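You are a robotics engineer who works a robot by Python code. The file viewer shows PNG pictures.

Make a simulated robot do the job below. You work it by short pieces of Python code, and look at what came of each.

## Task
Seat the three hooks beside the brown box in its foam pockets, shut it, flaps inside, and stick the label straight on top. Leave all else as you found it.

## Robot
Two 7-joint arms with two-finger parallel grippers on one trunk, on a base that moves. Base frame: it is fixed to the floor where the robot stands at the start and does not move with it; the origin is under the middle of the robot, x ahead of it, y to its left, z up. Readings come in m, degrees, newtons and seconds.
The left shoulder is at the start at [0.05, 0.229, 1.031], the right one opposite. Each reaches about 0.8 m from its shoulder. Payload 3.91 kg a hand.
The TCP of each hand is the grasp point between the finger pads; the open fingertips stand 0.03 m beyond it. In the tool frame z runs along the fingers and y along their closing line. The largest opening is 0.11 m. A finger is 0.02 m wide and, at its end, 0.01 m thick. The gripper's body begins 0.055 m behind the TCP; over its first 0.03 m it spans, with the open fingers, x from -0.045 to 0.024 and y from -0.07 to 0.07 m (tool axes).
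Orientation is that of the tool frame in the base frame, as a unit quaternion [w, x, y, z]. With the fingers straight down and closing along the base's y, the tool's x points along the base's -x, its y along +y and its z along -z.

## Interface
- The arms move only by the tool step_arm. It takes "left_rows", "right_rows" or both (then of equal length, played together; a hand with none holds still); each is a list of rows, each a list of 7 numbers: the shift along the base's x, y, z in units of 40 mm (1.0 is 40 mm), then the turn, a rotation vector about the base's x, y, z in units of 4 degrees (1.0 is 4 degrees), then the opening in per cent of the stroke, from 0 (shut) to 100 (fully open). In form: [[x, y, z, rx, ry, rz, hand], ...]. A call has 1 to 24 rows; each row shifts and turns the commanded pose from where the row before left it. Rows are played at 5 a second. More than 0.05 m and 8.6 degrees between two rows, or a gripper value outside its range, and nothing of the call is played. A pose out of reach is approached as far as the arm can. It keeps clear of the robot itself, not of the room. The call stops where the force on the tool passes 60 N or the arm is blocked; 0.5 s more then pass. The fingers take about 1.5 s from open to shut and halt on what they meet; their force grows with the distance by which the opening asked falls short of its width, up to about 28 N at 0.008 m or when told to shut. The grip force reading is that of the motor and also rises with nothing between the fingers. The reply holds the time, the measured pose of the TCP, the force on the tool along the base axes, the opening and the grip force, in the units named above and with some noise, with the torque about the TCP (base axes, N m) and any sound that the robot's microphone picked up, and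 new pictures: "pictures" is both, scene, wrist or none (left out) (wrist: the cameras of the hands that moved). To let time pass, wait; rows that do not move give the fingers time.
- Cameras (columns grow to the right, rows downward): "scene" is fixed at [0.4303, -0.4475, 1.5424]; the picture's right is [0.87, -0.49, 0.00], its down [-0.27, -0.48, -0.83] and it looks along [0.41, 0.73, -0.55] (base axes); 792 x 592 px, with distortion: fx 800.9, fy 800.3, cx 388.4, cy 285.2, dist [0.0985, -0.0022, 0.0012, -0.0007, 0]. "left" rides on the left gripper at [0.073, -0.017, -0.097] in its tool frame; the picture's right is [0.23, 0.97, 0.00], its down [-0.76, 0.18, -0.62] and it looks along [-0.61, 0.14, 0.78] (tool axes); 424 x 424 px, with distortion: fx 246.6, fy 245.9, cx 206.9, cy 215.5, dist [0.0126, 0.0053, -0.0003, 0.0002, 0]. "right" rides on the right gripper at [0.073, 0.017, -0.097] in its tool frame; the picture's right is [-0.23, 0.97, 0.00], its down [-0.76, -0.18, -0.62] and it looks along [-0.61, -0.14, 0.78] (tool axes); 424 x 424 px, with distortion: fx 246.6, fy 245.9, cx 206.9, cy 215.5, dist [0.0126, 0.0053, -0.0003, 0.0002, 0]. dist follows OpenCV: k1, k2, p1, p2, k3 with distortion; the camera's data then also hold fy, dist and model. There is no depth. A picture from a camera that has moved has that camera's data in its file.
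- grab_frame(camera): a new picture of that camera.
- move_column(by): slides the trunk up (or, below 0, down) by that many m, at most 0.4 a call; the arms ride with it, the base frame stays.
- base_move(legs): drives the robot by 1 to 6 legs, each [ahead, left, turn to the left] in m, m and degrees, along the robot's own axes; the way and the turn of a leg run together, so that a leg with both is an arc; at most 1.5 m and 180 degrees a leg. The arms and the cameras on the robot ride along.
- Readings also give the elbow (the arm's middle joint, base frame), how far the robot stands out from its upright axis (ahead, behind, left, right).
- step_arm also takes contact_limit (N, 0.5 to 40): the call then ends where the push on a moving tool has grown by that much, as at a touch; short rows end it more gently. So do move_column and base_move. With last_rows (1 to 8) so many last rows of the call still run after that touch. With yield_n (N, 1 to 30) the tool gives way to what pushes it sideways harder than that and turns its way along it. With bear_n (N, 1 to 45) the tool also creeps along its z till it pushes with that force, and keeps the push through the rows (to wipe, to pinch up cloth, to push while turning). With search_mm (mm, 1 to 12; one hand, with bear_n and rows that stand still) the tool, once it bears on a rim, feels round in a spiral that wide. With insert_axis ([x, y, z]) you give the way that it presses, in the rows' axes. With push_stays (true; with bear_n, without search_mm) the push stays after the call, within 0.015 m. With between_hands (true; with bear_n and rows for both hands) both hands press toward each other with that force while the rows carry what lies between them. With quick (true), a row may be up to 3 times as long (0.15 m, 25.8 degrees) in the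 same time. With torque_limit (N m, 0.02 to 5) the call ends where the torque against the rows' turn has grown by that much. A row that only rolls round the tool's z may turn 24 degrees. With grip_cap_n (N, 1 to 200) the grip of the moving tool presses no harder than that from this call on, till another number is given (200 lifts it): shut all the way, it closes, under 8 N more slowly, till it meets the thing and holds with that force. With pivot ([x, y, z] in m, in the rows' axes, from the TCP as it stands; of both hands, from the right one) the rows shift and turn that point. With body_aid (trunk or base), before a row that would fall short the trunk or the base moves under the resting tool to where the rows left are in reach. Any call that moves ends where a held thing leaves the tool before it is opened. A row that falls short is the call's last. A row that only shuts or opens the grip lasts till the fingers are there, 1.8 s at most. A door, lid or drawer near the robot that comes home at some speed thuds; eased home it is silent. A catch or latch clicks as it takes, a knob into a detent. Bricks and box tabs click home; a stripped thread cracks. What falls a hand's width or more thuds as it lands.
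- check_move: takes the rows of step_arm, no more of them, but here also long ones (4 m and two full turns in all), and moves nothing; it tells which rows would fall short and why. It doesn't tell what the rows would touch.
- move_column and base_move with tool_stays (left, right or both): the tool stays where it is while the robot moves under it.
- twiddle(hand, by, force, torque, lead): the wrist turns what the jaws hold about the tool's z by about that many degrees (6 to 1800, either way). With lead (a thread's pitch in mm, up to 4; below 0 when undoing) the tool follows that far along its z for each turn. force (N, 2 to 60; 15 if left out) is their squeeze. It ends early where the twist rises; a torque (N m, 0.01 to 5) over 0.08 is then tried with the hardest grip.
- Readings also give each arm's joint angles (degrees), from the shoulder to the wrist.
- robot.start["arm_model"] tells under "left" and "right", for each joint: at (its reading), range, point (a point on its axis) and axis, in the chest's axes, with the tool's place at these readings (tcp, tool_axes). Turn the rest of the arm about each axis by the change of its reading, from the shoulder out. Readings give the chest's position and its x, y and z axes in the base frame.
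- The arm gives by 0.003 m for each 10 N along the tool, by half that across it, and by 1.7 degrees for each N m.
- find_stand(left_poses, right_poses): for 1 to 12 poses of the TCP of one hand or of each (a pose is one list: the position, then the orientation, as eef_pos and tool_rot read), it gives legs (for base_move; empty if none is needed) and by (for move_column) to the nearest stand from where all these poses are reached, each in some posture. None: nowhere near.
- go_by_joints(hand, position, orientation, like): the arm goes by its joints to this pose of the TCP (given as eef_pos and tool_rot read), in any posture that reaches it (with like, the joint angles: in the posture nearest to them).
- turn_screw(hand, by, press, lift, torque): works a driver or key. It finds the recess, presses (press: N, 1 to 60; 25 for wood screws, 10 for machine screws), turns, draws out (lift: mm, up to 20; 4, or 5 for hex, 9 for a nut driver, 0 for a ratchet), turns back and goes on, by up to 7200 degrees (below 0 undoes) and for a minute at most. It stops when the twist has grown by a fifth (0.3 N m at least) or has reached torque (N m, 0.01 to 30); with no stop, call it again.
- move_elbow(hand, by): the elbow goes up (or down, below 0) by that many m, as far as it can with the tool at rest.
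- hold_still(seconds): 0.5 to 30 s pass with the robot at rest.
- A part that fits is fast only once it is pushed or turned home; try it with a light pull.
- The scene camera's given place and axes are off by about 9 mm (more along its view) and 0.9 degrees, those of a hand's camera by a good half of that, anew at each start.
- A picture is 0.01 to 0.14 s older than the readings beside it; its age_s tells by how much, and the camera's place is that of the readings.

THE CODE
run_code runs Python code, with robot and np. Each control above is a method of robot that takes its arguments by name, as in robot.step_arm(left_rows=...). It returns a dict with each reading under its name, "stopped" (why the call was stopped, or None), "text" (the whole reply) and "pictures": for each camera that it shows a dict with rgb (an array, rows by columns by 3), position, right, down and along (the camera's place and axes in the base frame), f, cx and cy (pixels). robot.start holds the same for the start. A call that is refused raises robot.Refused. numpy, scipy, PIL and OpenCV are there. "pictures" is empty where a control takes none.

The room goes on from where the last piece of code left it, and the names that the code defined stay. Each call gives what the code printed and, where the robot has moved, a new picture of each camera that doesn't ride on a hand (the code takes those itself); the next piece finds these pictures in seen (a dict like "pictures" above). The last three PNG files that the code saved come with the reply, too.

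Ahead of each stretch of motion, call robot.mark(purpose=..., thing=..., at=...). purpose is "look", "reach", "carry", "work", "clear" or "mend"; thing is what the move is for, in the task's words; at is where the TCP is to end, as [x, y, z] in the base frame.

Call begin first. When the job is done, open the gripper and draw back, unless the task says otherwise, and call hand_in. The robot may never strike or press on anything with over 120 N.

Request:
begin()

```text
The code runs in /workdir/runs/start0.
time: 0.0
left_eef_pos: [0.4118, 0.3369, 1.0219]
left_tool_rot: [0.0, -0.001, 1.0, 0.0]
left_contact_force: [0.0, -1.1, -0.2]
left_wrist_torque: [0.0, 0.0, -0.02]
left_gripper_width: 0.1099
left_finger_force: 0.1
left_joint angles: [-20.8, 129.3, 30.5, 101.3, 126.4, -86.8, 27.9]
left_elbow: [0.1382, 0.4607, 1.2164]
right_eef_pos: [0.4157, -0.0276, 1.0226]
right_tool_rot: [0.0, 0.001, 1.0, 0.0]
right_contact_force: [0.7, -1.2, 0.5]
right_wrist_torque: [0.02, 0.0, -0.02]
right_gripper_width: 0.1099
right_finger_force: 0.0
right_joint angles: [101.6, 15.9, -71.0, 91.1, -77.5, 111.5, -100.5]
right_elbow: [0.3487, -0.2973, 1.0985]
trunk travel left (down, up): [-0.251, 0.252]
robot x, y, heading: [0.0012, -0.0013, -0.1]
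stands out: [0.461, 0.295, 0.536, 0.36]
chest position: [-0.0005, -0.0008, 1.0312]
chest axes: [[1.0, 0.0, 0.0], [0.0, 1.0, 0.0], [0.0, 0.0, 1.0]]
at 0 s; pictures: scene
```

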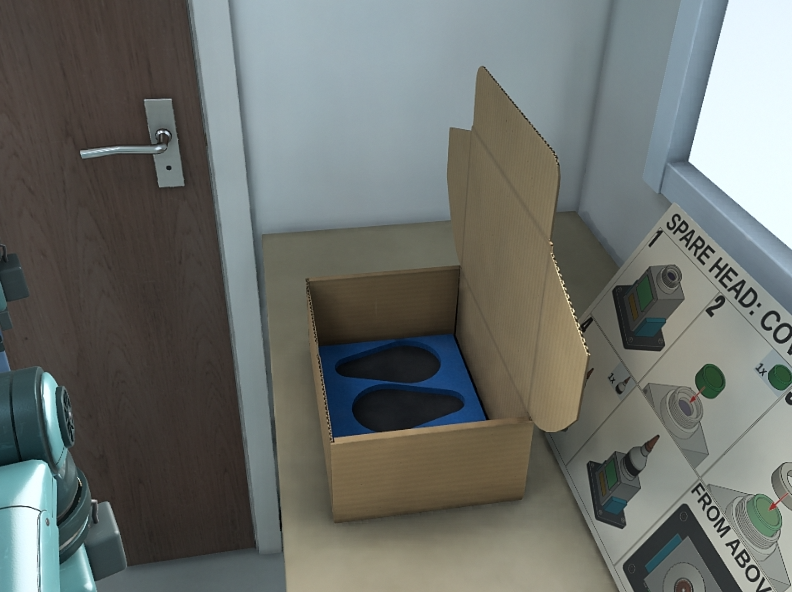

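```python
from PIL import Image
import json
for k,v in robot.start.items():
    if k not in ('pictures','text'): print(k, v)
P={}
for c in ['scene','left','right']:
    r=robot.grab_frame(camera=c)
    p=r['pictures'][c]; P[c]=p
    print(c,{k:v for k,v in p.items() if k!='rgb'})
    im=Image.fromarray(p['rgb']); im=im.resize((im.width*2,im.height*2),Image.LANCZOS); im.save(f'{c}0.png')
```

```text
stopped None
time 0.0
left_eef_pos [0.4118, 0.3369, 1.0219]
left_tool_rot [0.0, -0.001, 1.0, 0.0]
left_contact_force [0.0, -1.1, -0.2]
left_wrist_torque [0.0, 0.0, -0.02]
left_gripper_width 0.1099
left_finger_force 0.1
left_joint angles [-20.8, 129.3, 30.5, 101.3, 126.4, -86.8, 27.9]
left_elbow [0.1382, 0.4607, 1.2164]
right_eef_pos [0.4157, -0.0276, 1.0226]
right_tool_rot [0.0, 0.001, 1.0, 0.0]
right_contact_force [0.7, -1.2, 0.5]
right_wrist_torque [0.02, 0.0, -0.02]
right_gripper_width 0.1099
right_finger_force 0.0
right_joint angles [101.6, 15.9, -71.0, 91.1, -77.5, 111.5, -100.5]
right_elbow [0.3487, -0.2973, 1.0985]
trunk travel left (down, up) [-0.251, 0.252]
robot x, y, heading [0.0012, -0.0013, -0.1]
stands out [0.461, 0.295, 0.536, 0.36]
chest position [-0.0005, -0.0008, 1.0312]
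chest axes [[1.0, 0.0, 0.0], [0.0, 1.0, 0.0], [0.0, 0.0, 1.0]]
arm_model {'left': {'at': [-20.81, 129.3, 30.53, 101.26, 126.4, -86.82, 27.88], 'range': [[-66.0, 170.0], [-23.0, 147.0], [-147.0, 147.0], [2.0, 144.0], [-164.0, 164.0], [-115.0, 115.0], [-172.0, 172.0]], 'point': [[0.05, 0.1646, 0.0], [0.05, 0.229, 0.0], [0.0709, 0.301, 0.0551], [0.1386, 0.4625, 0.1848], [0.2315, 0.4316, 0.1913], [0.4116, 0.3364, 0.18], [0.4116, 0.3364, 0.125]], 'axis': [[0.0, -1.0, 0.0], [0.9348, 0.0, -0.3553], [-0.225, -0.7738, -0.5921], [0.2381, 0.5455, -0.8035], [-0.8827, 0.4667, 0.0553], [-0.4675, -0.884, -0.0001], [-0.0001, -0.0001, 1.0]], 'slides': [False, False, False, False, False, False, False], 'tcp': [0.4116, 0.3364, -0.01], 'tool_axes': [[-1.0, -0.0001, -0.0001], [-0.0001, 1.0, 0.0001], [0.0001, 0.0001, -1.0]]}, 'right': {'at': [101.61, 15.89, -71.02, 91.11, -77.54, 111.52, -100.52], 'range': [[-66.0, 170.0], [-23.0, 147.0], [-147.0, 147.0], [2.0, 144.0], [-164.0, 164.0], [-115.0, 115.0], [-172.0, 172.0]], 'point': [[0.05, -0.1646, 0.0], [0.05, -0.229, 0.0], [0.1376, -0.2545, 0.018], [0.3458, -0.2957, 0.0674], [0.381, -0.213, 0.1067], [0.4157, -0.0264, 0.1815], [0.4157, -0.0264, 0.1265]], 'axis': [[0.0, -1.0, 0.0], [0.2013, 0.0, -0.9795], [0.9421, -0.2737, 0.1936], [-0.2776, -0.3129, 0.9083], [0.1698, 0.9146, 0.3669], [-0.9832, 0.1825, 0.0], [0.0, 0.0001, -1.0]], 'slides': [False, False, False, False, False, False, False], 'tcp': [0.4157, -0.0264, -0.0085], 'tool_axes': [[-1.0, 0.0, 0.0], [0.0, 1.0, 0.0001], [0.0, 0.0001, -1.0]]}}
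scene {'position': array([ 0.4303, -0.4475,  1.5424]), 'right': array([ 0.8718, -0.4898,  0.    ]), 'down': array([-0.2698, -0.4803, -0.8346]), 'along': array([ 0.4088,  0.7276, -0.5509]), 'f': 800.9, 'cx': 388.4, 'cy': 285.2, 'fy': 800.3, 'dist': array([ 0.0985, -0.0022,  0.0012, -0.0007,  0.    ]), 'model': 'radial', 'age_s': 0.047}
left {'position': array([0.3383, 0.3189, 1.1195]), 'right': array([-2.267e-01,  9.739e-01,  4.000e-04]), 'down': array([0.7615, 0.177 , 0.6234]), 'along': array([ 0.6072,  0.1416, -0.7819]), 'f': 246.6, 'cx': 206.9, 'cy': 215.5, 'fy': 245.9, 'dist': array([ 0.0126,  0.0053, -0.0003,  0.0002,  0.    ]), 'model': 'radial', 'age_s': 0.018}
right {'position': array([ 0.3432, -0.0097,  1.1196]), 'right': array([2.262e-01, 9.740e-01, 5.000e-04]), 'down': array([ 0.7615, -0.1771,  0.6235]), 'along': array([ 0.6074, -0.1407, -0.7818]), 'f': 246.6, 'cx': 206.9, 'cy': 215.5, 'fy': 245.9, 'dist': array([ 0.0126,  0.0053, -0.0003,  0.0002,  0.    ]), 'model': 'radial', 'age_s': 0.013}
at 0 s; pictures: scene0.png, left0.png, right0.png
```

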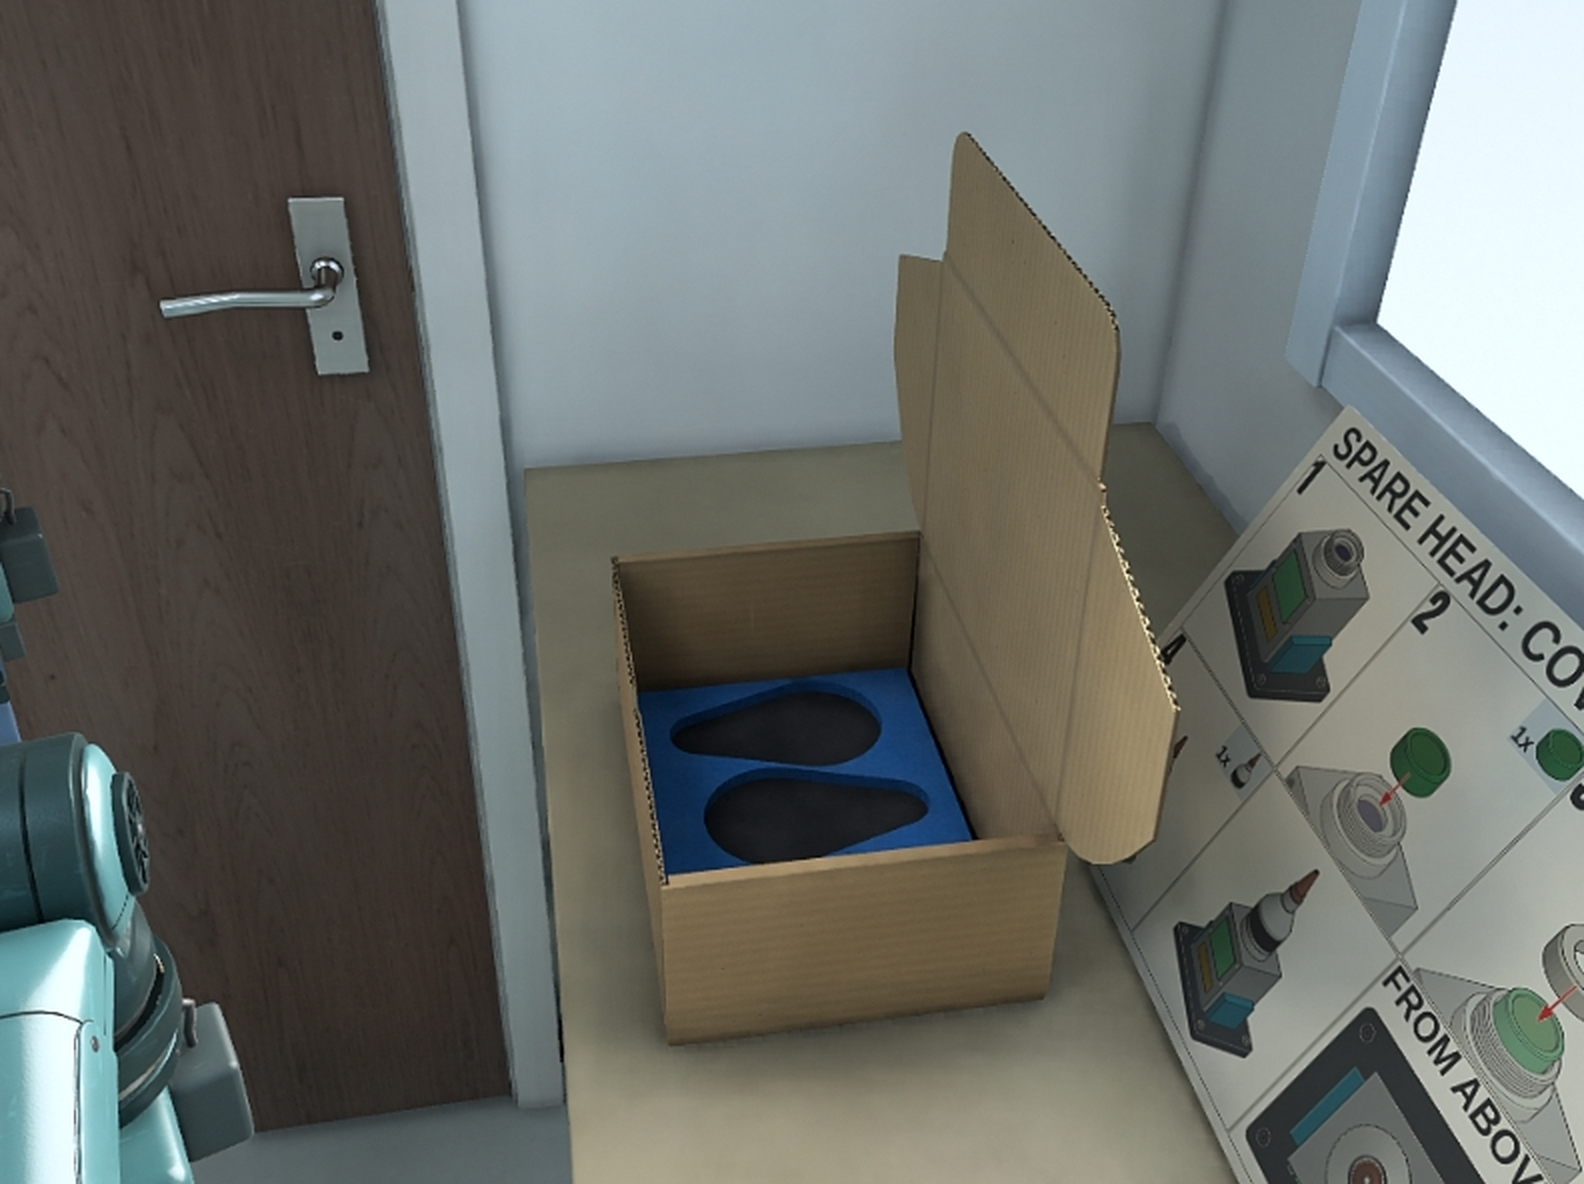

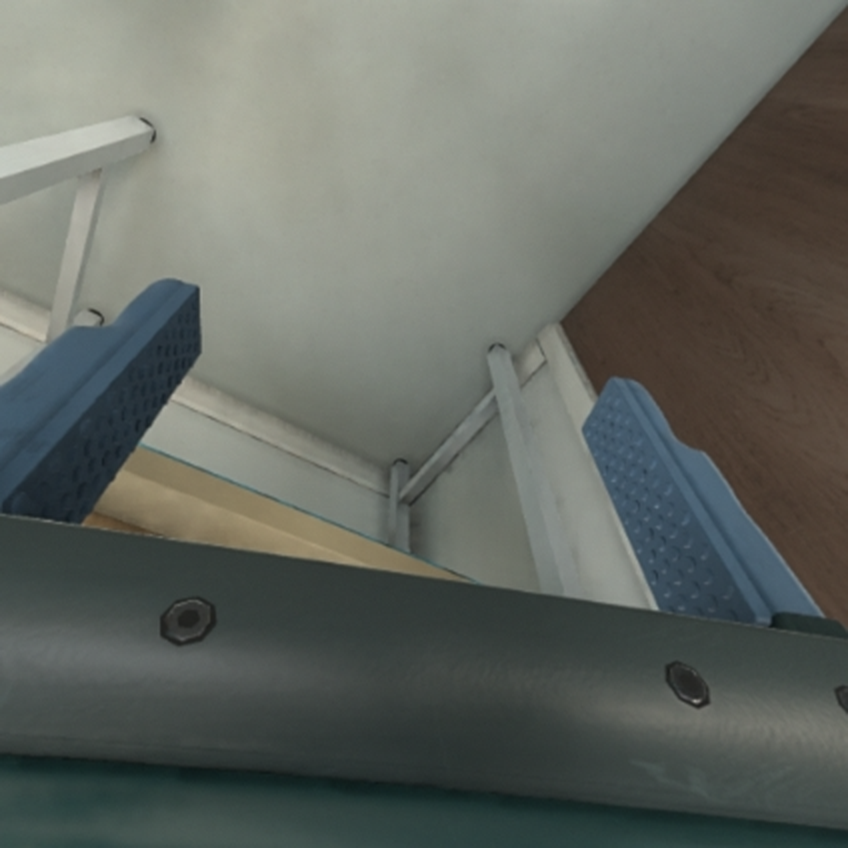

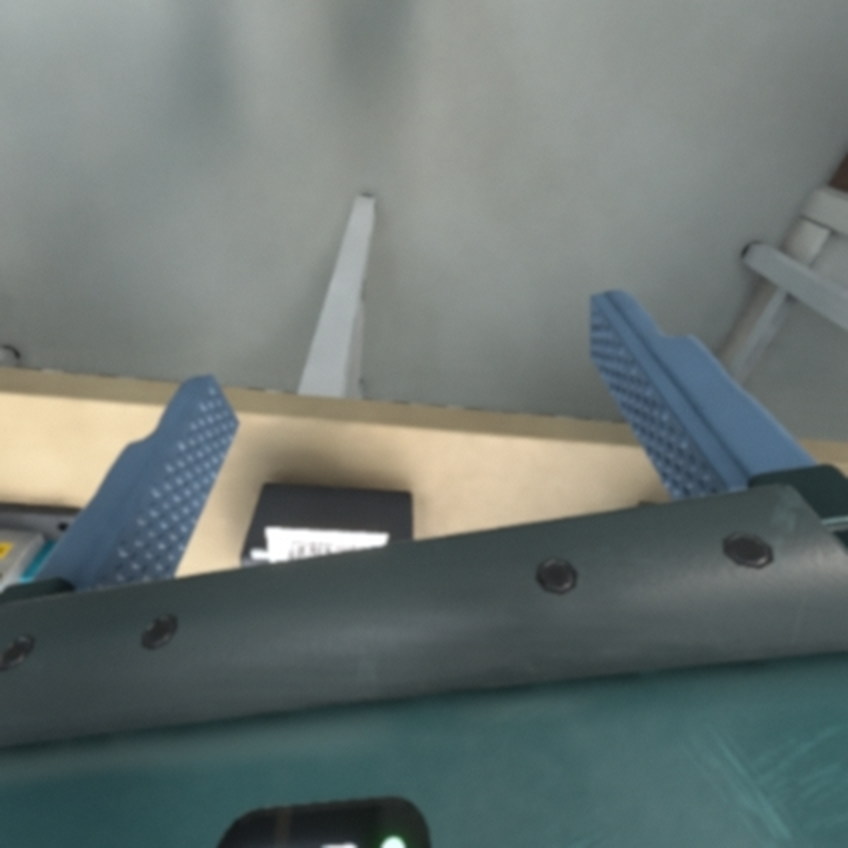

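```python
import cv2
from scipy.spatial.transform import Rotation as Rot
np.set_printoptions(precision=4,suppress=True,linewidth=160)
def ray(p,u,v):
    K=np.array([[p['f'],0,p['cx']],[0,p.get('fy',p['f']),p['cy']],[0,0,1]])
    x,y=cv2.undistortPoints(np.array([[[u,v]]],float),K,np.array(p['dist'],float))[0,0]
    d=x*np.array(p['right'])+y*np.array(p['down'])+np.array(p['along'])
    return np.array(p['position'],float),d/np.linalg.norm(d)
def onz(p,u,v,z):
    o,d=ray(p,u,v); return o+d*(z-o[2])/d[2]
def proj(p,X):
    X=np.atleast_2d(X)-p['position']
    C=np.stack([X@p['right'],X@p['down'],X@p['along']],1)
    K=np.array([[p['f'],0,p['cx']],[0,p.get('fy',p['f']),p['cy']],[0,0,1]])
    return cv2.projectPoints(C,np.zeros(3),np.zeros(3),K,np.array(p['dist'],float))[0][:,0]
def tri(obs):
    A=np.zeros((3,3));b=np.zeros(3)
    for p,u,v in obs:
        o,d=ray(p,u,v);M=np.eye(3)-np.outer(d,d);A+=M;b+=M@o
    X=np.linalg.solve(A,b)
    return X,[float(np.linalg.norm(np.cross(X-ray(p,u,v)[0],ray(p,u,v)[1]))) for p,u,v in obs]
def crop(p,box,s,name,rot=False,grid=0):
    from PIL import ImageDraw
    im=Image.fromarray(p['rgb']).crop(box); im=im.resize((int(im.width*s),int(im.height*s)),Image.BICUBIC)
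    if grid:
        d=ImageDraw.Draw(im)
        for x in range((box[0]//grid+1)*grid,box[2],grid):
            X=(x+.5-box[0])*s; d.line([X,0,X,8],fill='red'); d.text((X+2,8),str(x),fill='red')
        for y in range((box[1]//grid+1)*grid,box[3],grid):
            Y=(y+.5-box[1])*s; d.line([0,Y,8,Y],fill='red'); d.text((10,Y-4),str(y),fill='red')
    if rot: im=im.rotate(180)
    im.save(name)
S0=P['scene'];R0=P['right'];L0=P['left']
for z in [0.7,0.75,0.8,0.85,0.9]:
    print(z,'scene edge',onz(S0,262,235,z)[:2],onz(S0,286,590,z)[:2],'right',onz(R0,2,196,z)[:2],onz(R0,310,222,z)[:2],'left',onz(L0,62,235,z)[:2],onz(L0,180,281,z)[:2])
    print('   box',onz(S0,334,522,z)[:2],onz(S0,522,498,z)[:2],onz(R0,320,252,z)[:2])
crop(S0,(280,40,620,540),3,'a.png',grid=20)
```

```text
0.7 scene edge [0.9177 0.9626] [0.6236 0.1469] right [ 0.5259 -0.4781] [0.7391 0.1333] left [0.7962 0.0819] [0.9066 0.3751]
   box [0.7175 0.2089] [0.9571 0.1213] [0.8445 0.1597]
0.75 scene edge [0.8887 0.8789] [0.6122 0.1116] right [ 0.5041 -0.4223] [0.6919 0.1163] left [0.7416 0.1102] [0.8389 0.3684]
   box [0.7004 0.17  ] [0.9258 0.0875] [0.7848 0.1395]
0.8 scene edge [0.8598 0.7952] [0.6007 0.0763] right [ 0.4824 -0.3665] [0.6447 0.0992] left [0.6871 0.1384] [0.7712 0.3617]
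   box [0.6834 0.131 ] [0.8946 0.0538] [0.725  0.1193]
0.85 scene edge [0.8309 0.7115] [0.5892 0.0411] right [ 0.4606 -0.3107] [0.5976 0.0822] left [0.6325 0.1666] [0.7034 0.355 ]
   box [0.6664 0.0921] [0.8633 0.02  ] [0.6653 0.0991]
0.9 scene edge [0.802  0.6278] [0.5777 0.0058] right [ 0.4388 -0.2548] [0.5504 0.0651] left [0.5779 0.1949] [0.6357 0.3483]
   box [0.6493 0.0531] [ 0.832  -0.0138] [0.6056 0.079 ]
at 0 s; pictures: a.png
```

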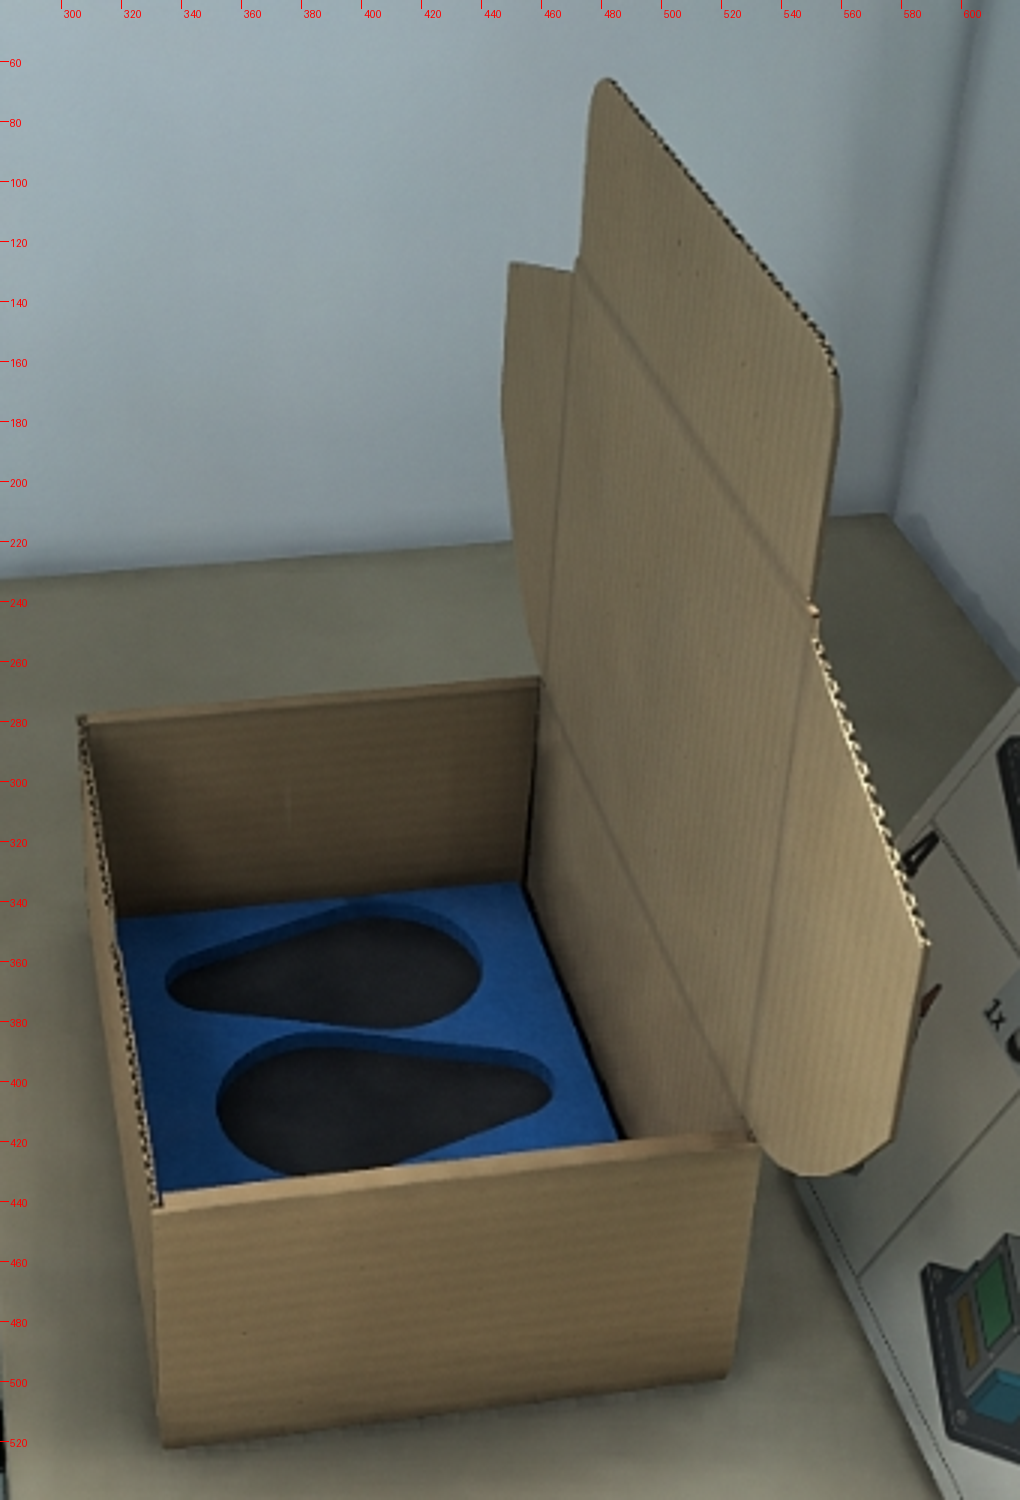

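```python
from scipy.optimize import least_squares
ZT=0.848
def boxpts(q):
    x,y,a,D,W,H=q
    u=np.array([np.cos(a),np.sin(a),0]);v=np.array([-np.sin(a),np.cos(a),0]);z=np.array([0,0,1.]);o=np.array([x,y,ZT])
    return np.array([o+H*z,o,o+D*u+H*z,o+D*u,o+W*v+H*z,o+W*v+D*u+H*z])
px=np.array([[330.5,443],[333.5,522],[532.5,421],[522,498.5],[305.5,278.5],[461,265]])
s=least_squares(lambda q:(proj(S0,boxpts(q))-px).ravel(),[.66,.09,-.35,.2,.29,.11])
print(s.x,np.degrees(s.x[2]),s.fun)
q=s.x;a=q[2];U=np.array([np.cos(a),np.sin(a),0]);V=np.array([-np.sin(a),np.cos(a),0]);Z=np.array([0,0,1.]);O=np.array([q[0],q[1],ZT])
def onplane(p,u,v,P0,n):
    o,d=ray(p,u,v); return o+d*((P0-o)@n)/(d@n)
def B(X): return np.array([(X-O)@U,(X-O)@V,X[2]-ZT])
for n,pp,vv in [('lid near top',(550,243),0.008),('lid near hinge',(528,417),0.008),('lid far top',(472,128),q[4]-.008),('tuck near',(558,165),0.012),('tuck far',(481,66),q[4]-.02)]:
    print(n,B(onplane(S0,*pp,O+vv*V,V)))
print('foam far back corner',B(onplane(S0,453,334,O+(q[4]-.008)*V,V)))
zf=onplane(S0,453,334,O+(q[4]-.008)*V,V)[2]
for pp in [(335,367),(440,362),(402,340),(405,382),(352,407),(464,401),(390,384)]:
    print(pp,B(onz(S0,*pp,zf)))
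print('table corners',B(onz(S0,262,235,ZT)),B(onz(S0,286,590,ZT)),B(onz(S0,576,211,ZT)))
print('hidden', B(onz(S0,306,279,ZT)),B(onz(S0,460,265,ZT)))
print('card bottom',B(onz(S0,546,434,ZT)),B(onz(S0,618,590,ZT)))
print('robot',B(np.array([0,0,ZT])))
print('door floor',B(onz(S0,258,549,0)),B(onz(S0,130,566,0)),B(onz(S0,280,553,0)))
vw=B(onz(S0,258,549,0))[1]
print('handle',B(onplane(S0,163,137,O+vw*V,V)),B(onplane(S0,82,154,O+(vw-.055)*V,V)))
print('disp',[B(onz(R0,*pp,ZT)) for pp in [(132,242),(205,245)]])
print('legs',B(onz(R0,183,98,0)),B(onz(R0,375,127,0)),B(onz(L0,73,65,0)),B(onz(L0,249,175,0)),B(onz(L0,200,231,0)))
```

```text
[ 0.6666  0.0932 -0.3488  0.2109  0.3095  0.1159] -19.98685351809229 [-0.6732  0.6955  0.3269  0.4472 -0.4867 -0.6513  0.3241 -0.4293  0.6697  0.0056  0.0697 -0.1404]
lid near top [0.2093 0.008  0.3251]
lid near hinge [0.2094 0.008  0.1134]
lid far top [0.212  0.3015 0.3164]
tuck near [0.2089 0.012  0.4002]
tuck far [0.2145 0.2895 0.3957]
foam far back corner [0.2028 0.3015 0.0051]
(335, 367) [0.0285 0.2551 0.0051]
(440, 362) [0.1708 0.2425 0.0051]
(402, 340) [0.1284 0.2994 0.0051]
(405, 382) [0.1162 0.2091 0.0051]
(352, 407) [0.0413 0.1724 0.0051]
(464, 401) [0.184  0.1605 0.0051]
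(390, 384) [0.0961 0.2084 0.0051]
table corners [-0.057   0.6408  0.    ] [-0.055 -0.074  0.   ] [0.5102 0.6359 0.    ]
hidden [0.0071 0.4881 0.    ] [0.2588 0.4893 0.    ]
card bottom [0.2699 0.0923 0.    ] [ 0.2683 -0.1252  0.    ]
robot [-0.5946 -0.3154  0.    ]
door floor [-0.1347  0.6736 -0.848 ] [-0.4175  0.6794 -0.848 ] [-0.0852  0.6537 -0.848 ]
handle [-0.1973  0.6736  0.1756] [-0.3121  0.6186  0.1776]
disp [array([ 0.012 , -0.2892,  0.    ]), array([ 0.0051, -0.1769,  0.    ])]
legs [ 0.0022 -0.2749 -0.848 ] [ 0.0226  0.5871 -0.848 ] [ 0.0189 -0.2553 -0.848 ] [ 0.0211  0.6231 -0.848 ] [ 0.4869  0.6186 -0.848 ]
at 0 s; pictures: none, as the robot has not moved
```

```python
def W(u,v,z): return O+u*U+v*V+z*Z
last={}
def show(r,hands=('left','right')):
    global last
    last=r
    print('t',r['time'],'stopped',r['stopped'])
    for h in hands:
        if h+'_eef_pos' in r:
            f=np.array(r[h+'_contact_force'])
            print(h,'B',B(np.array(r[h+'_eef_pos'])),'F(uvz)',np.round([f@U,f@V,f[2]],1),'w',r[h+'_gripper_width'],'g',r[h+'_finger_force'],'elbowB',B(np.array(r[h+'_elbow'])).round(3),'j',r[h+'_joint angles'])
    for k,v in r.items():
        if not k.startswith(('left_','right_')) and k not in('text','pictures','time','stopped','chest axes','chest position','stands out','robot x, y, heading','trunk travel left (down, up)','arm_model'): print(k,v)
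tgt=W(-0.39,0.05,0)[:2]-np.array([0.0012,-0.0013]); th=np.radians(-19.9)
Vm=np.array([[np.sin(th),-(1-np.cos(th))],[1-np.cos(th),np.sin(th)]])/th
leg=np.linalg.solve(Vm,tgt);print(leg)
robot.mark(purpose='reach',thing='hooks beside the brown box',at=W(0.02,0.387,0.304).tolist())
r=robot.move_column(by=0.13);show(r)
r=robot.base_move(legs=[[float(leg[0]),float(leg[1]),-19.9]]);show(r);print(r['text'])
def grab(c,name=None,s=2.2):
    p=robot.grab_frame(camera=c)['pictures'][c]
    if name: crop(p,(0,0,p['rgb'].shape[1],p['rgb'].shape[0]),s,name,grid=20)
    return p
L1=grab('left','l.png');R1=grab('right','r.png');S1=grab('scene');print(S1['position'])
```

```text
[0.2651 0.3269]
t 2.2 stopped None
left B [-0.323   0.1415  0.3018] F(uvz) [-0.6  0.2  0.4] w 0.1099 g 0.0 elbowB [-0.624  0.167  0.496] j [-20.8, 129.3, 30.5, 101.3, 126.4, -86.8, 27.9]
right B [-0.1938 -0.1969  0.3043] F(uvz) [-0.5 -0.8 -0.3] w 0.1099 g 0.0 elbowB [-0.169 -0.476  0.382] j [101.7, 15.9, -71.2, 91.1, -77.4, 111.4, -100.6]
t 5.7 stopped None
left B [0.0208 0.3781 0.303 ] F(uvz) [ 1.2 -0.5  0. ] w 0.1099 g 0.1 elbowB [-0.25   0.503  0.499] j [-20.8, 129.4, 30.5, 101.2, 126.5, -86.8, 27.8]
right B [0.025  0.0153 0.3047] F(uvz) [-0.2  0.7 -0.1] w 0.1099 g 0.1 elbowB [-0.047 -0.254  0.382] j [101.8, 15.9, -71.2, 91.0, -77.4, 111.4, -100.6]
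time: 5.7
left_eef_pos: [0.8154, 0.4414, 1.151]
left_tool_rot: [0.0, 0.175, 0.985, 0.0]
left_contact_force: [0.9, -0.9, 0.0]
left_wrist_torque: [0.01, 0.02, 0.03]
left_gripper_width: 0.1099
left_finger_force: 0.1
left_joint angles: [-20.8, 129.4, 30.5, 101.2, 126.5, -86.8, 27.8]
left_elbow: [0.6034, 0.6517, 1.3474]
right_eef_pos: [0.6953, 0.0991, 1.1527]
right_tool_rot: [0.0, 0.175, 0.985, 0.0]
right_contact_force: [0.0, 0.7, -0.1]
right_wrist_torque: [-0.02, 0.01, 0.0]
right_gripper_width: 0.1099
right_finger_force: 0.1
right_joint angles: [101.8, 15.9, -71.2, 91.0, -77.4, 111.4, -100.6]
right_elbow: [0.5355, -0.1293, 1.2303]
trunk travel left (down, up): [-0.38, 0.123]
robot x, y, heading: [0.3143, 0.2688, -20.2]
stands out: [0.461, 0.295, 0.536, 0.36]
chest position: [0.3138, 0.2683, 1.1609]
chest axes: [[0.9389, -0.3441, -0.0002], [0.3441, 0.9389, 0.0], [0.0002, -0.0001, 1.0]]
[ 0.4303 -0.4475  1.5424]
at 6 s; pictures: scene, l.png, r.png
```

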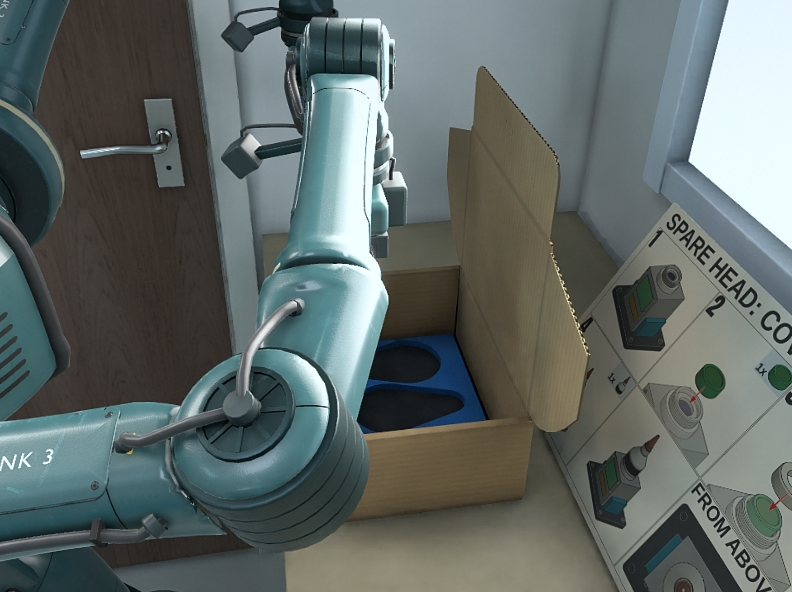

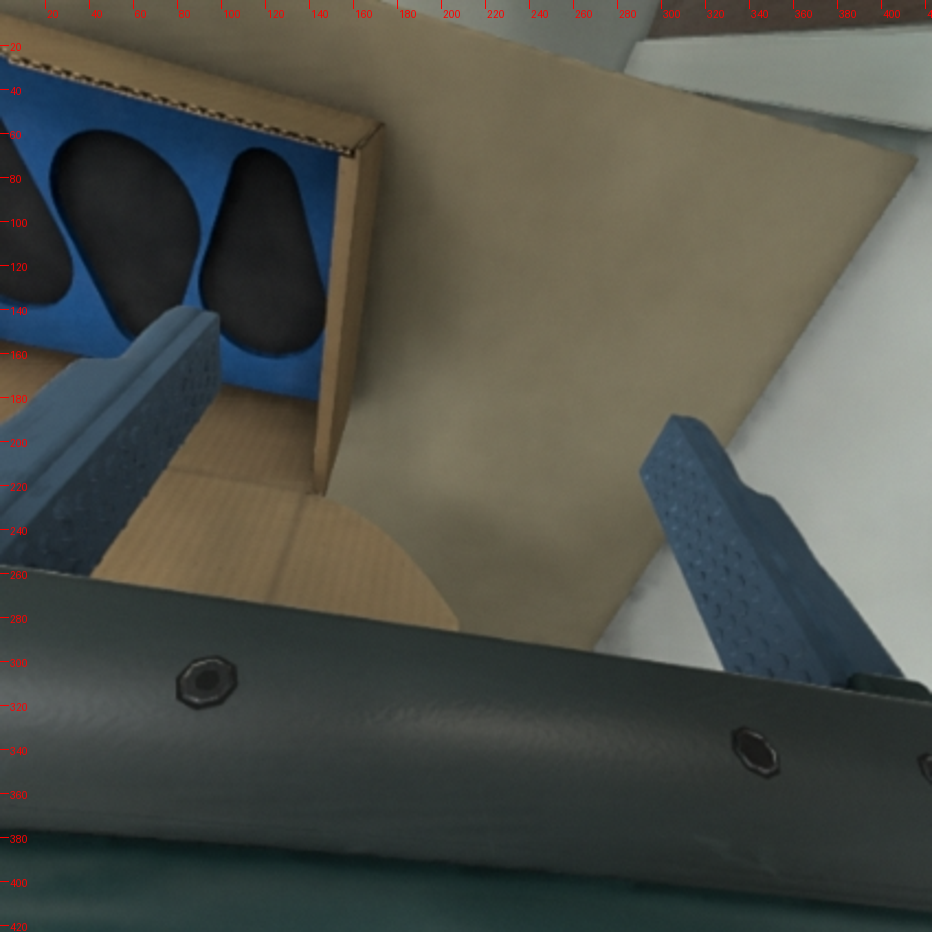

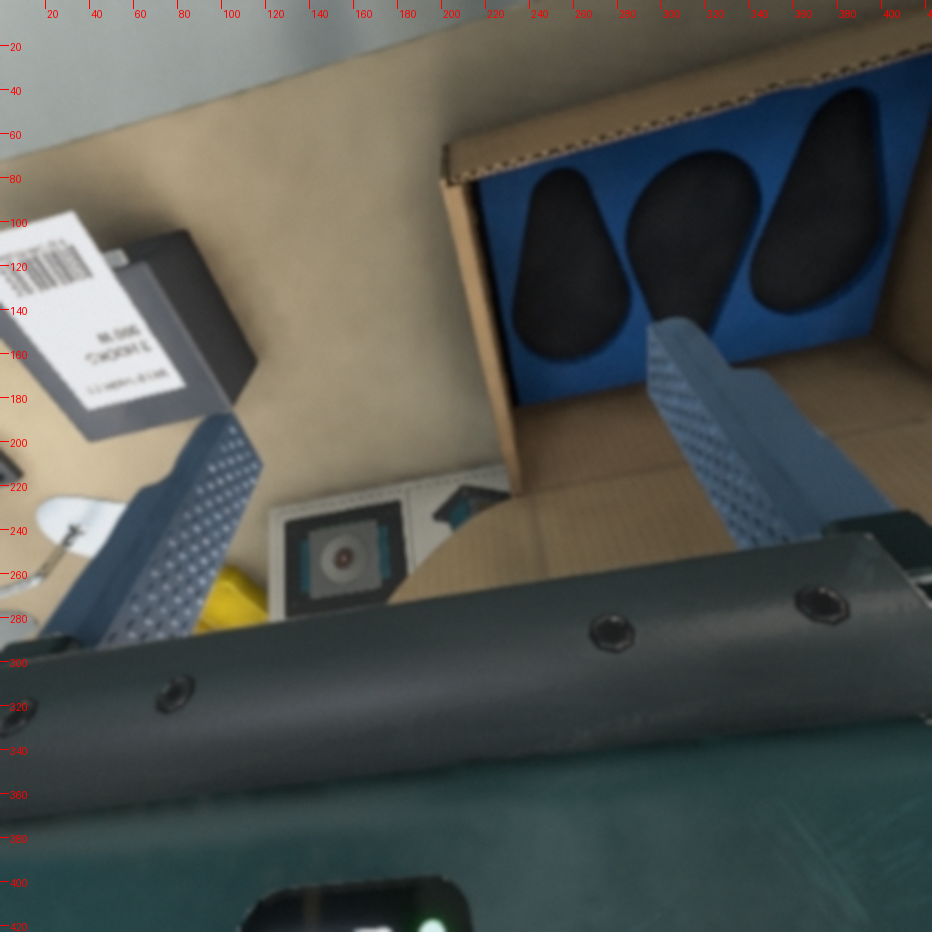

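```python
for n,pp in [('hook',(35,238)),('hook2',(5,283)),('yellow',(105,272)),('card corner',(122,231)),('disp',(84,104)),('disp',(117,164))]:
    print(n,B(onz(R1,*pp,ZT)))
for n,obs in [('near front top',[(S0,330.5,443),(R1,199.5,80.5)]),('near back top',[(S0,532.5,421),(R1,231,224.5)]),('far front top',[(S0,305.5,278.5),(L1,161.5,67)]),('far back top',[(S0,461,265),(L1,147,224)]),('near front bot',[(S0,333.5,522),(R1,201,64)])]:
    X,e=tri(obs);print(n,B(X),e)
crop(R1,(0,80,140,310),5,'a.png',grid=10)
```

```text
hook [ 0.2379 -0.4275  0.    ]
hook2 [ 0.3626 -0.6078  0.    ]
yellow [ 0.3825 -0.334   0.    ]
card corner [ 0.2628 -0.231  -0.    ]
disp [ 0.0089 -0.1725  0.    ]
disp [ 0.1122 -0.1692  0.    ]
near front top [0.0012 0.0131 0.1038] [0.0003402943153894573, 0.0003402943153895603]
near back top [0.215  0.0119 0.1008] [0.0026120603746841425, 0.002612060374684327]
far front top [-0.0017  0.3259  0.1051] [0.0015290432087914426, 0.001529043208791649]
far back top [0.2157 0.3272 0.1042] [8.978235254488645e-05, 8.978235254494982e-05]
near front bot [ 0.0004  0.0126 -0.0141] [8.609262599897121e-05, 8.609262599890942e-05]
at 6 s; pictures: a.png
```

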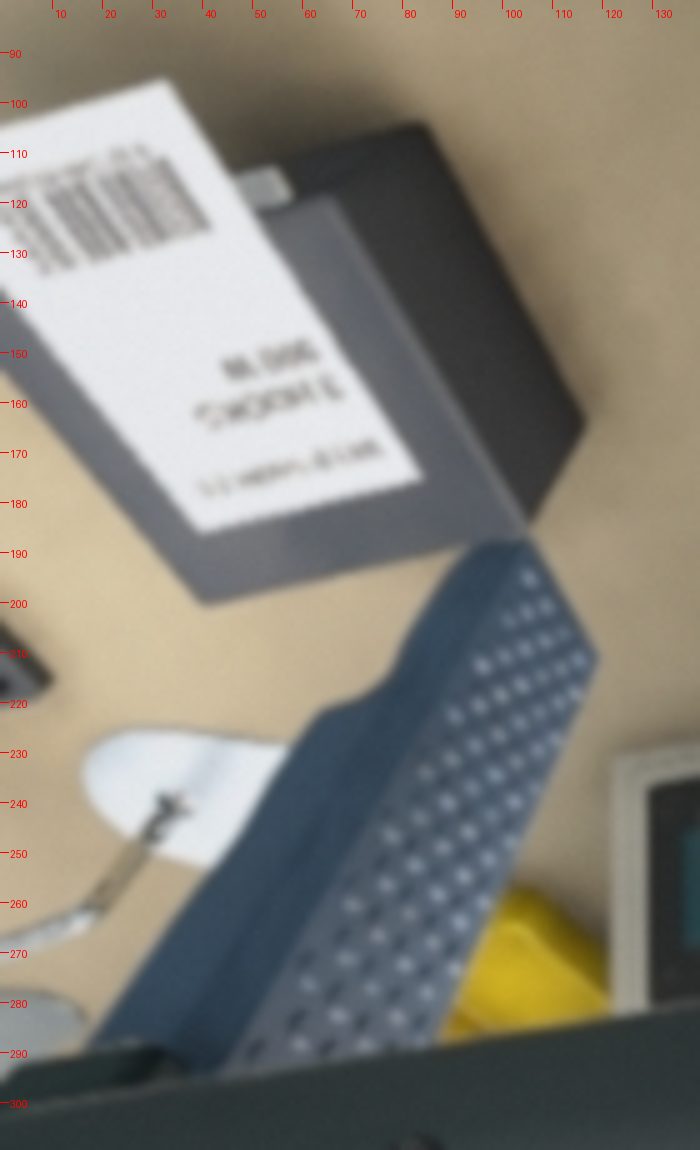

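```python
from scipy.spatial.transform import Slerp
MB=np.stack([U,V,Z],1)   # B -> base
def q2R(q): return Rot.from_quat([q[1],q[2],q[3],q[0]])
def R2q(R): x,y,z,w=R.as_quat(); return [float(w),float(x),float(y),float(z)]
RB=Rot.from_matrix(MB)
DOWN=Rot.from_matrix(np.diag([-1.,1,-1]))
def rz(a): return Rot.from_euler('z',a,degrees=True)
def ry(a): return Rot.from_euler('y',a,degrees=True)
def rx(a): return Rot.from_euler('x',a,degrees=True)
def ori(yaw=0,tilt=0,roll=0): return rz(yaw)*ry(-tilt)*DOWN*rz(roll)  # tilt>0: fingers point forward
def pose(h,r=None):
    r=r or last
    return B(np.array(r[h+'_eef_pos'])), RB.inv()*q2R(r[h+'_tool_rot'])
GR={'left':100.,'right':100.}
def dense(h,wps,start=None,blend=0.03,vs=0.04,ws=7.0):
    p,R=start or pose(h); g=GR[h]
    Ps=[p];Rs=[R];Gs=[g];T=[0]
    for w in wps:
        p2=np.array(w[0],float) if w[0] is not None else Ps[-1]
        R2=w[1] if len(w)>1 and w[1] is not None else Rs[-1]
        g2=w[2] if len(w)>2 and w[2] is not None else Gs[-1]
        v=w[3] if len(w)>3 else vs
        dt=max(np.linalg.norm(p2-Ps[-1])/v,np.degrees((R2*Rs[-1].inv()).magnitude())/ws,abs(g2-Gs[-1])/20,1e-3)
        Ps.append(p2);Rs.append(R2);Gs.append(g2);T.append(T[-1]+dt)
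    return np.array(T),np.array(Ps),Slerp(T,Rot.concatenate(Rs)),np.array(Gs)
def sample(D,n,ease=True):
    T,Ps,Sl,Gs=D
    w=np.ones(n)
    if ease and n>=3: w[0]=.55;w[-1]=.45
    s=np.r_[0,np.cumsum(w)];s=np.clip(s/s[-1]*T[-1],0,T[-1])
    p=np.stack([np.interp(s,T,Ps[:,i]) for i in range(3)],1);R=Sl(s);g=np.interp(s,T,Gs)
    return p,R,g
def torows(p,R,g):
    rows=[]
    for i in range(1,len(p)):
        d=MB@(p[i]-p[i-1])/0.04; w=MB@np.degrees((R[i]*R[i-1].inv()).as_rotvec())/4
        rows.append([float(x) for x in [*d,*w,g[i]]])
    return rows
def plan(left=None,right=None,vs=0.04,ws=7.0,n=None,starts={}):
    Ds={h:dense(h,w,start=starts.get(h),vs=vs,ws=ws) for h,w in (('left',left),('right',right)) if w}
    n=n or int(np.ceil(max(D[0][-1] for D in Ds.values())))+1
    return {h+'_rows':torows(*sample(D,n)) for h,D in Ds.items()}
def play(rows,quiet=False,**kw):
    n=len(next(iter(rows.values())));k=int(np.ceil(n/24));m=int(np.ceil(n/k))
    for i in range(0,n,m):
        r=robot.step_arm(**{a:b[i:i+m] for a,b in rows.items()},**kw)
        for a,b in rows.items(): GR[a[:-5]]=b[i:i+m][-1][6]
        if r['stopped']: break
    show(r,() if quiet else [a[:-5] for a in rows])
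    return r
def go(left=None,right=None,vs=0.04,ws=7.0,n=None,**kw):
    return play(plan(left,right,vs,ws,n),**kw)
def chk(left=None,right=None,n=None):
    rows=plan(left,right,n=n)
    if len(next(iter(rows.values())))>24: rows=plan(left,right,n=24)
    r=robot.check_move(**rows);print(r['text']);return r
wp=[((0.06,-0.30,0.31),ori(-15))]
r=chk(right=wp);print(r.keys())
robot.mark(purpose='reach',thing='hooks beside the brown box',at=W(*wp[-1][0]).tolist())
r=go(right=wp)
R2=grab('right','r.png')
```

```text
every row is in reach
dict_keys(['stopped', 'text', 'every row is in reach', 'pictures'])
t 7.9 stopped None
right B [ 0.0614 -0.3     0.3098] F(uvz) [ 0.3 -1.1 -0.9] w 0.1099 g 0.1 elbowB [-0.185 -0.438  0.4  ] j [118.8, 58.4, -95.5, 90.3, -74.3, 108.8, -131.7]
right joints allow a turn about the tool's z of [310.0, -40.0]
at 8 s; pictures: scene, r.png
```

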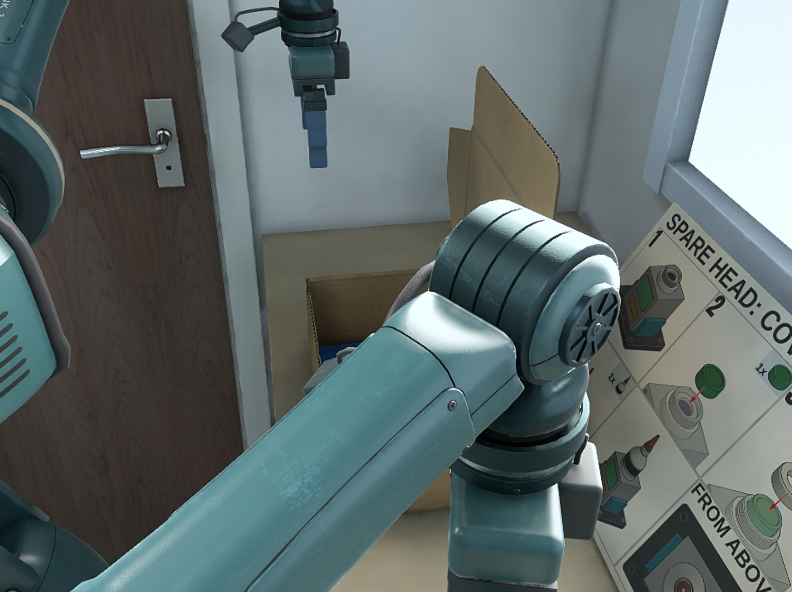

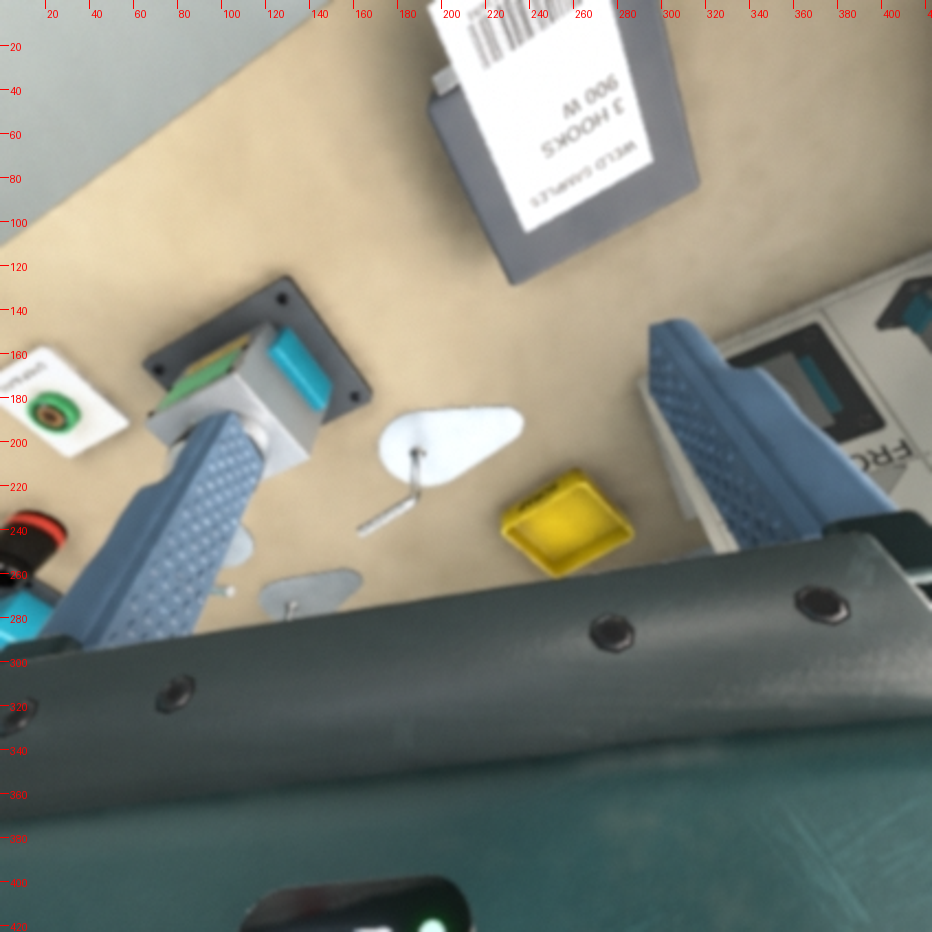

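```python
crop(R2,(60,150,300,300),6,'a.png',grid=10)
for n,obs in [('label corner a',[(R1,83.5,174.5),(R2,296,72)]),('label corner b',[(R1,39,186),(R2,238,105)]),('stand corner',[(R1,40,200.5),(R2,232,129.5)]),('hook foot',[(R1,33.5,240.5),(R2,189,205.5)]),('hook knee',[(R1,17.5,262),(R2,188.5,225)]),('head plate',[(R1,10,215.5),(R2,169,179)]),('card corner',[(R1,122,231),(R2,290,174)])]:
    X,e=tri(obs);print(n,B(X),np.round(e,4))
for z in (0,-.014):
  for n,pp in [('h1 foot',(189,205.5)),('h1 tip',(237,191)),('h1 butt',(171.5,204)),('h2 foot',(132,274)),('h2 tip',(164,262)),('h2 butt',(117,275)),('h3',(114,248)),('head',(130,124)),('head',(64,165)),('head',(169,179)),('edge',(0,111)),('edge',(150,0))]:
    print(n,B(onz(R2,*pp,ZT+z)))
```

```text
label corner a [ 0.0903 -0.1927  0.0672] [0.0002 0.0002]
label corner b [ 0.0913 -0.2685  0.07  ] [0.0003 0.0003]
stand corner [ 0.1179 -0.2885  0.066 ] [0.0003 0.0003]
hook foot [ 0.242  -0.4342  0.001 ] [0.001 0.001]
hook knee [ 0.2421 -0.4314  0.0637] [0.0011 0.0011]
head plate [ 0.1711 -0.437  -0.0016] [0. 0.]
card corner [ 0.2662 -0.2325 -0.0016] [0.0018 0.0018]
h1 foot [ 0.2415 -0.4346  0.    ]
h1 tip [ 0.2553 -0.3341  0.    ]
h1 butt [ 0.2215 -0.464   0.    ]
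h2 foot [ 0.3617 -0.6764  0.    ]
h2 tip [ 0.3619 -0.5773  0.    ]
h2 butt [ 0.3466 -0.7131  0.    ]
h3 [ 0.2654 -0.6525  0.    ]
head [ 0.0554 -0.4356  0.    ]
head [ 0.058 -0.587  0.   ]
head [ 0.1705 -0.4363  0.    ]
edge [-0.0533 -0.6011  0.    ]
edge [-0.0514 -0.3173  0.    ]
h1 foot [ 0.2499 -0.4404 -0.014 ]
h1 tip [ 0.2642 -0.3365 -0.014 ]
h1 butt [ 0.2293 -0.4709 -0.014 ]
h2 foot [ 0.3743 -0.6906 -0.014 ]
h2 tip [ 0.3745 -0.588  -0.014 ]
h2 butt [ 0.3586 -0.7285 -0.014 ]
h3 [ 0.2747 -0.6658 -0.014 ]
head [ 0.0574 -0.4415 -0.014 ]
head [ 0.0601 -0.5981 -0.014 ]
head [ 0.1765 -0.4423 -0.014 ]
edge [-0.055  -0.6126 -0.014 ]
edge [-0.0531 -0.3191 -0.014 ]
at 8 s; pictures: a.png
```

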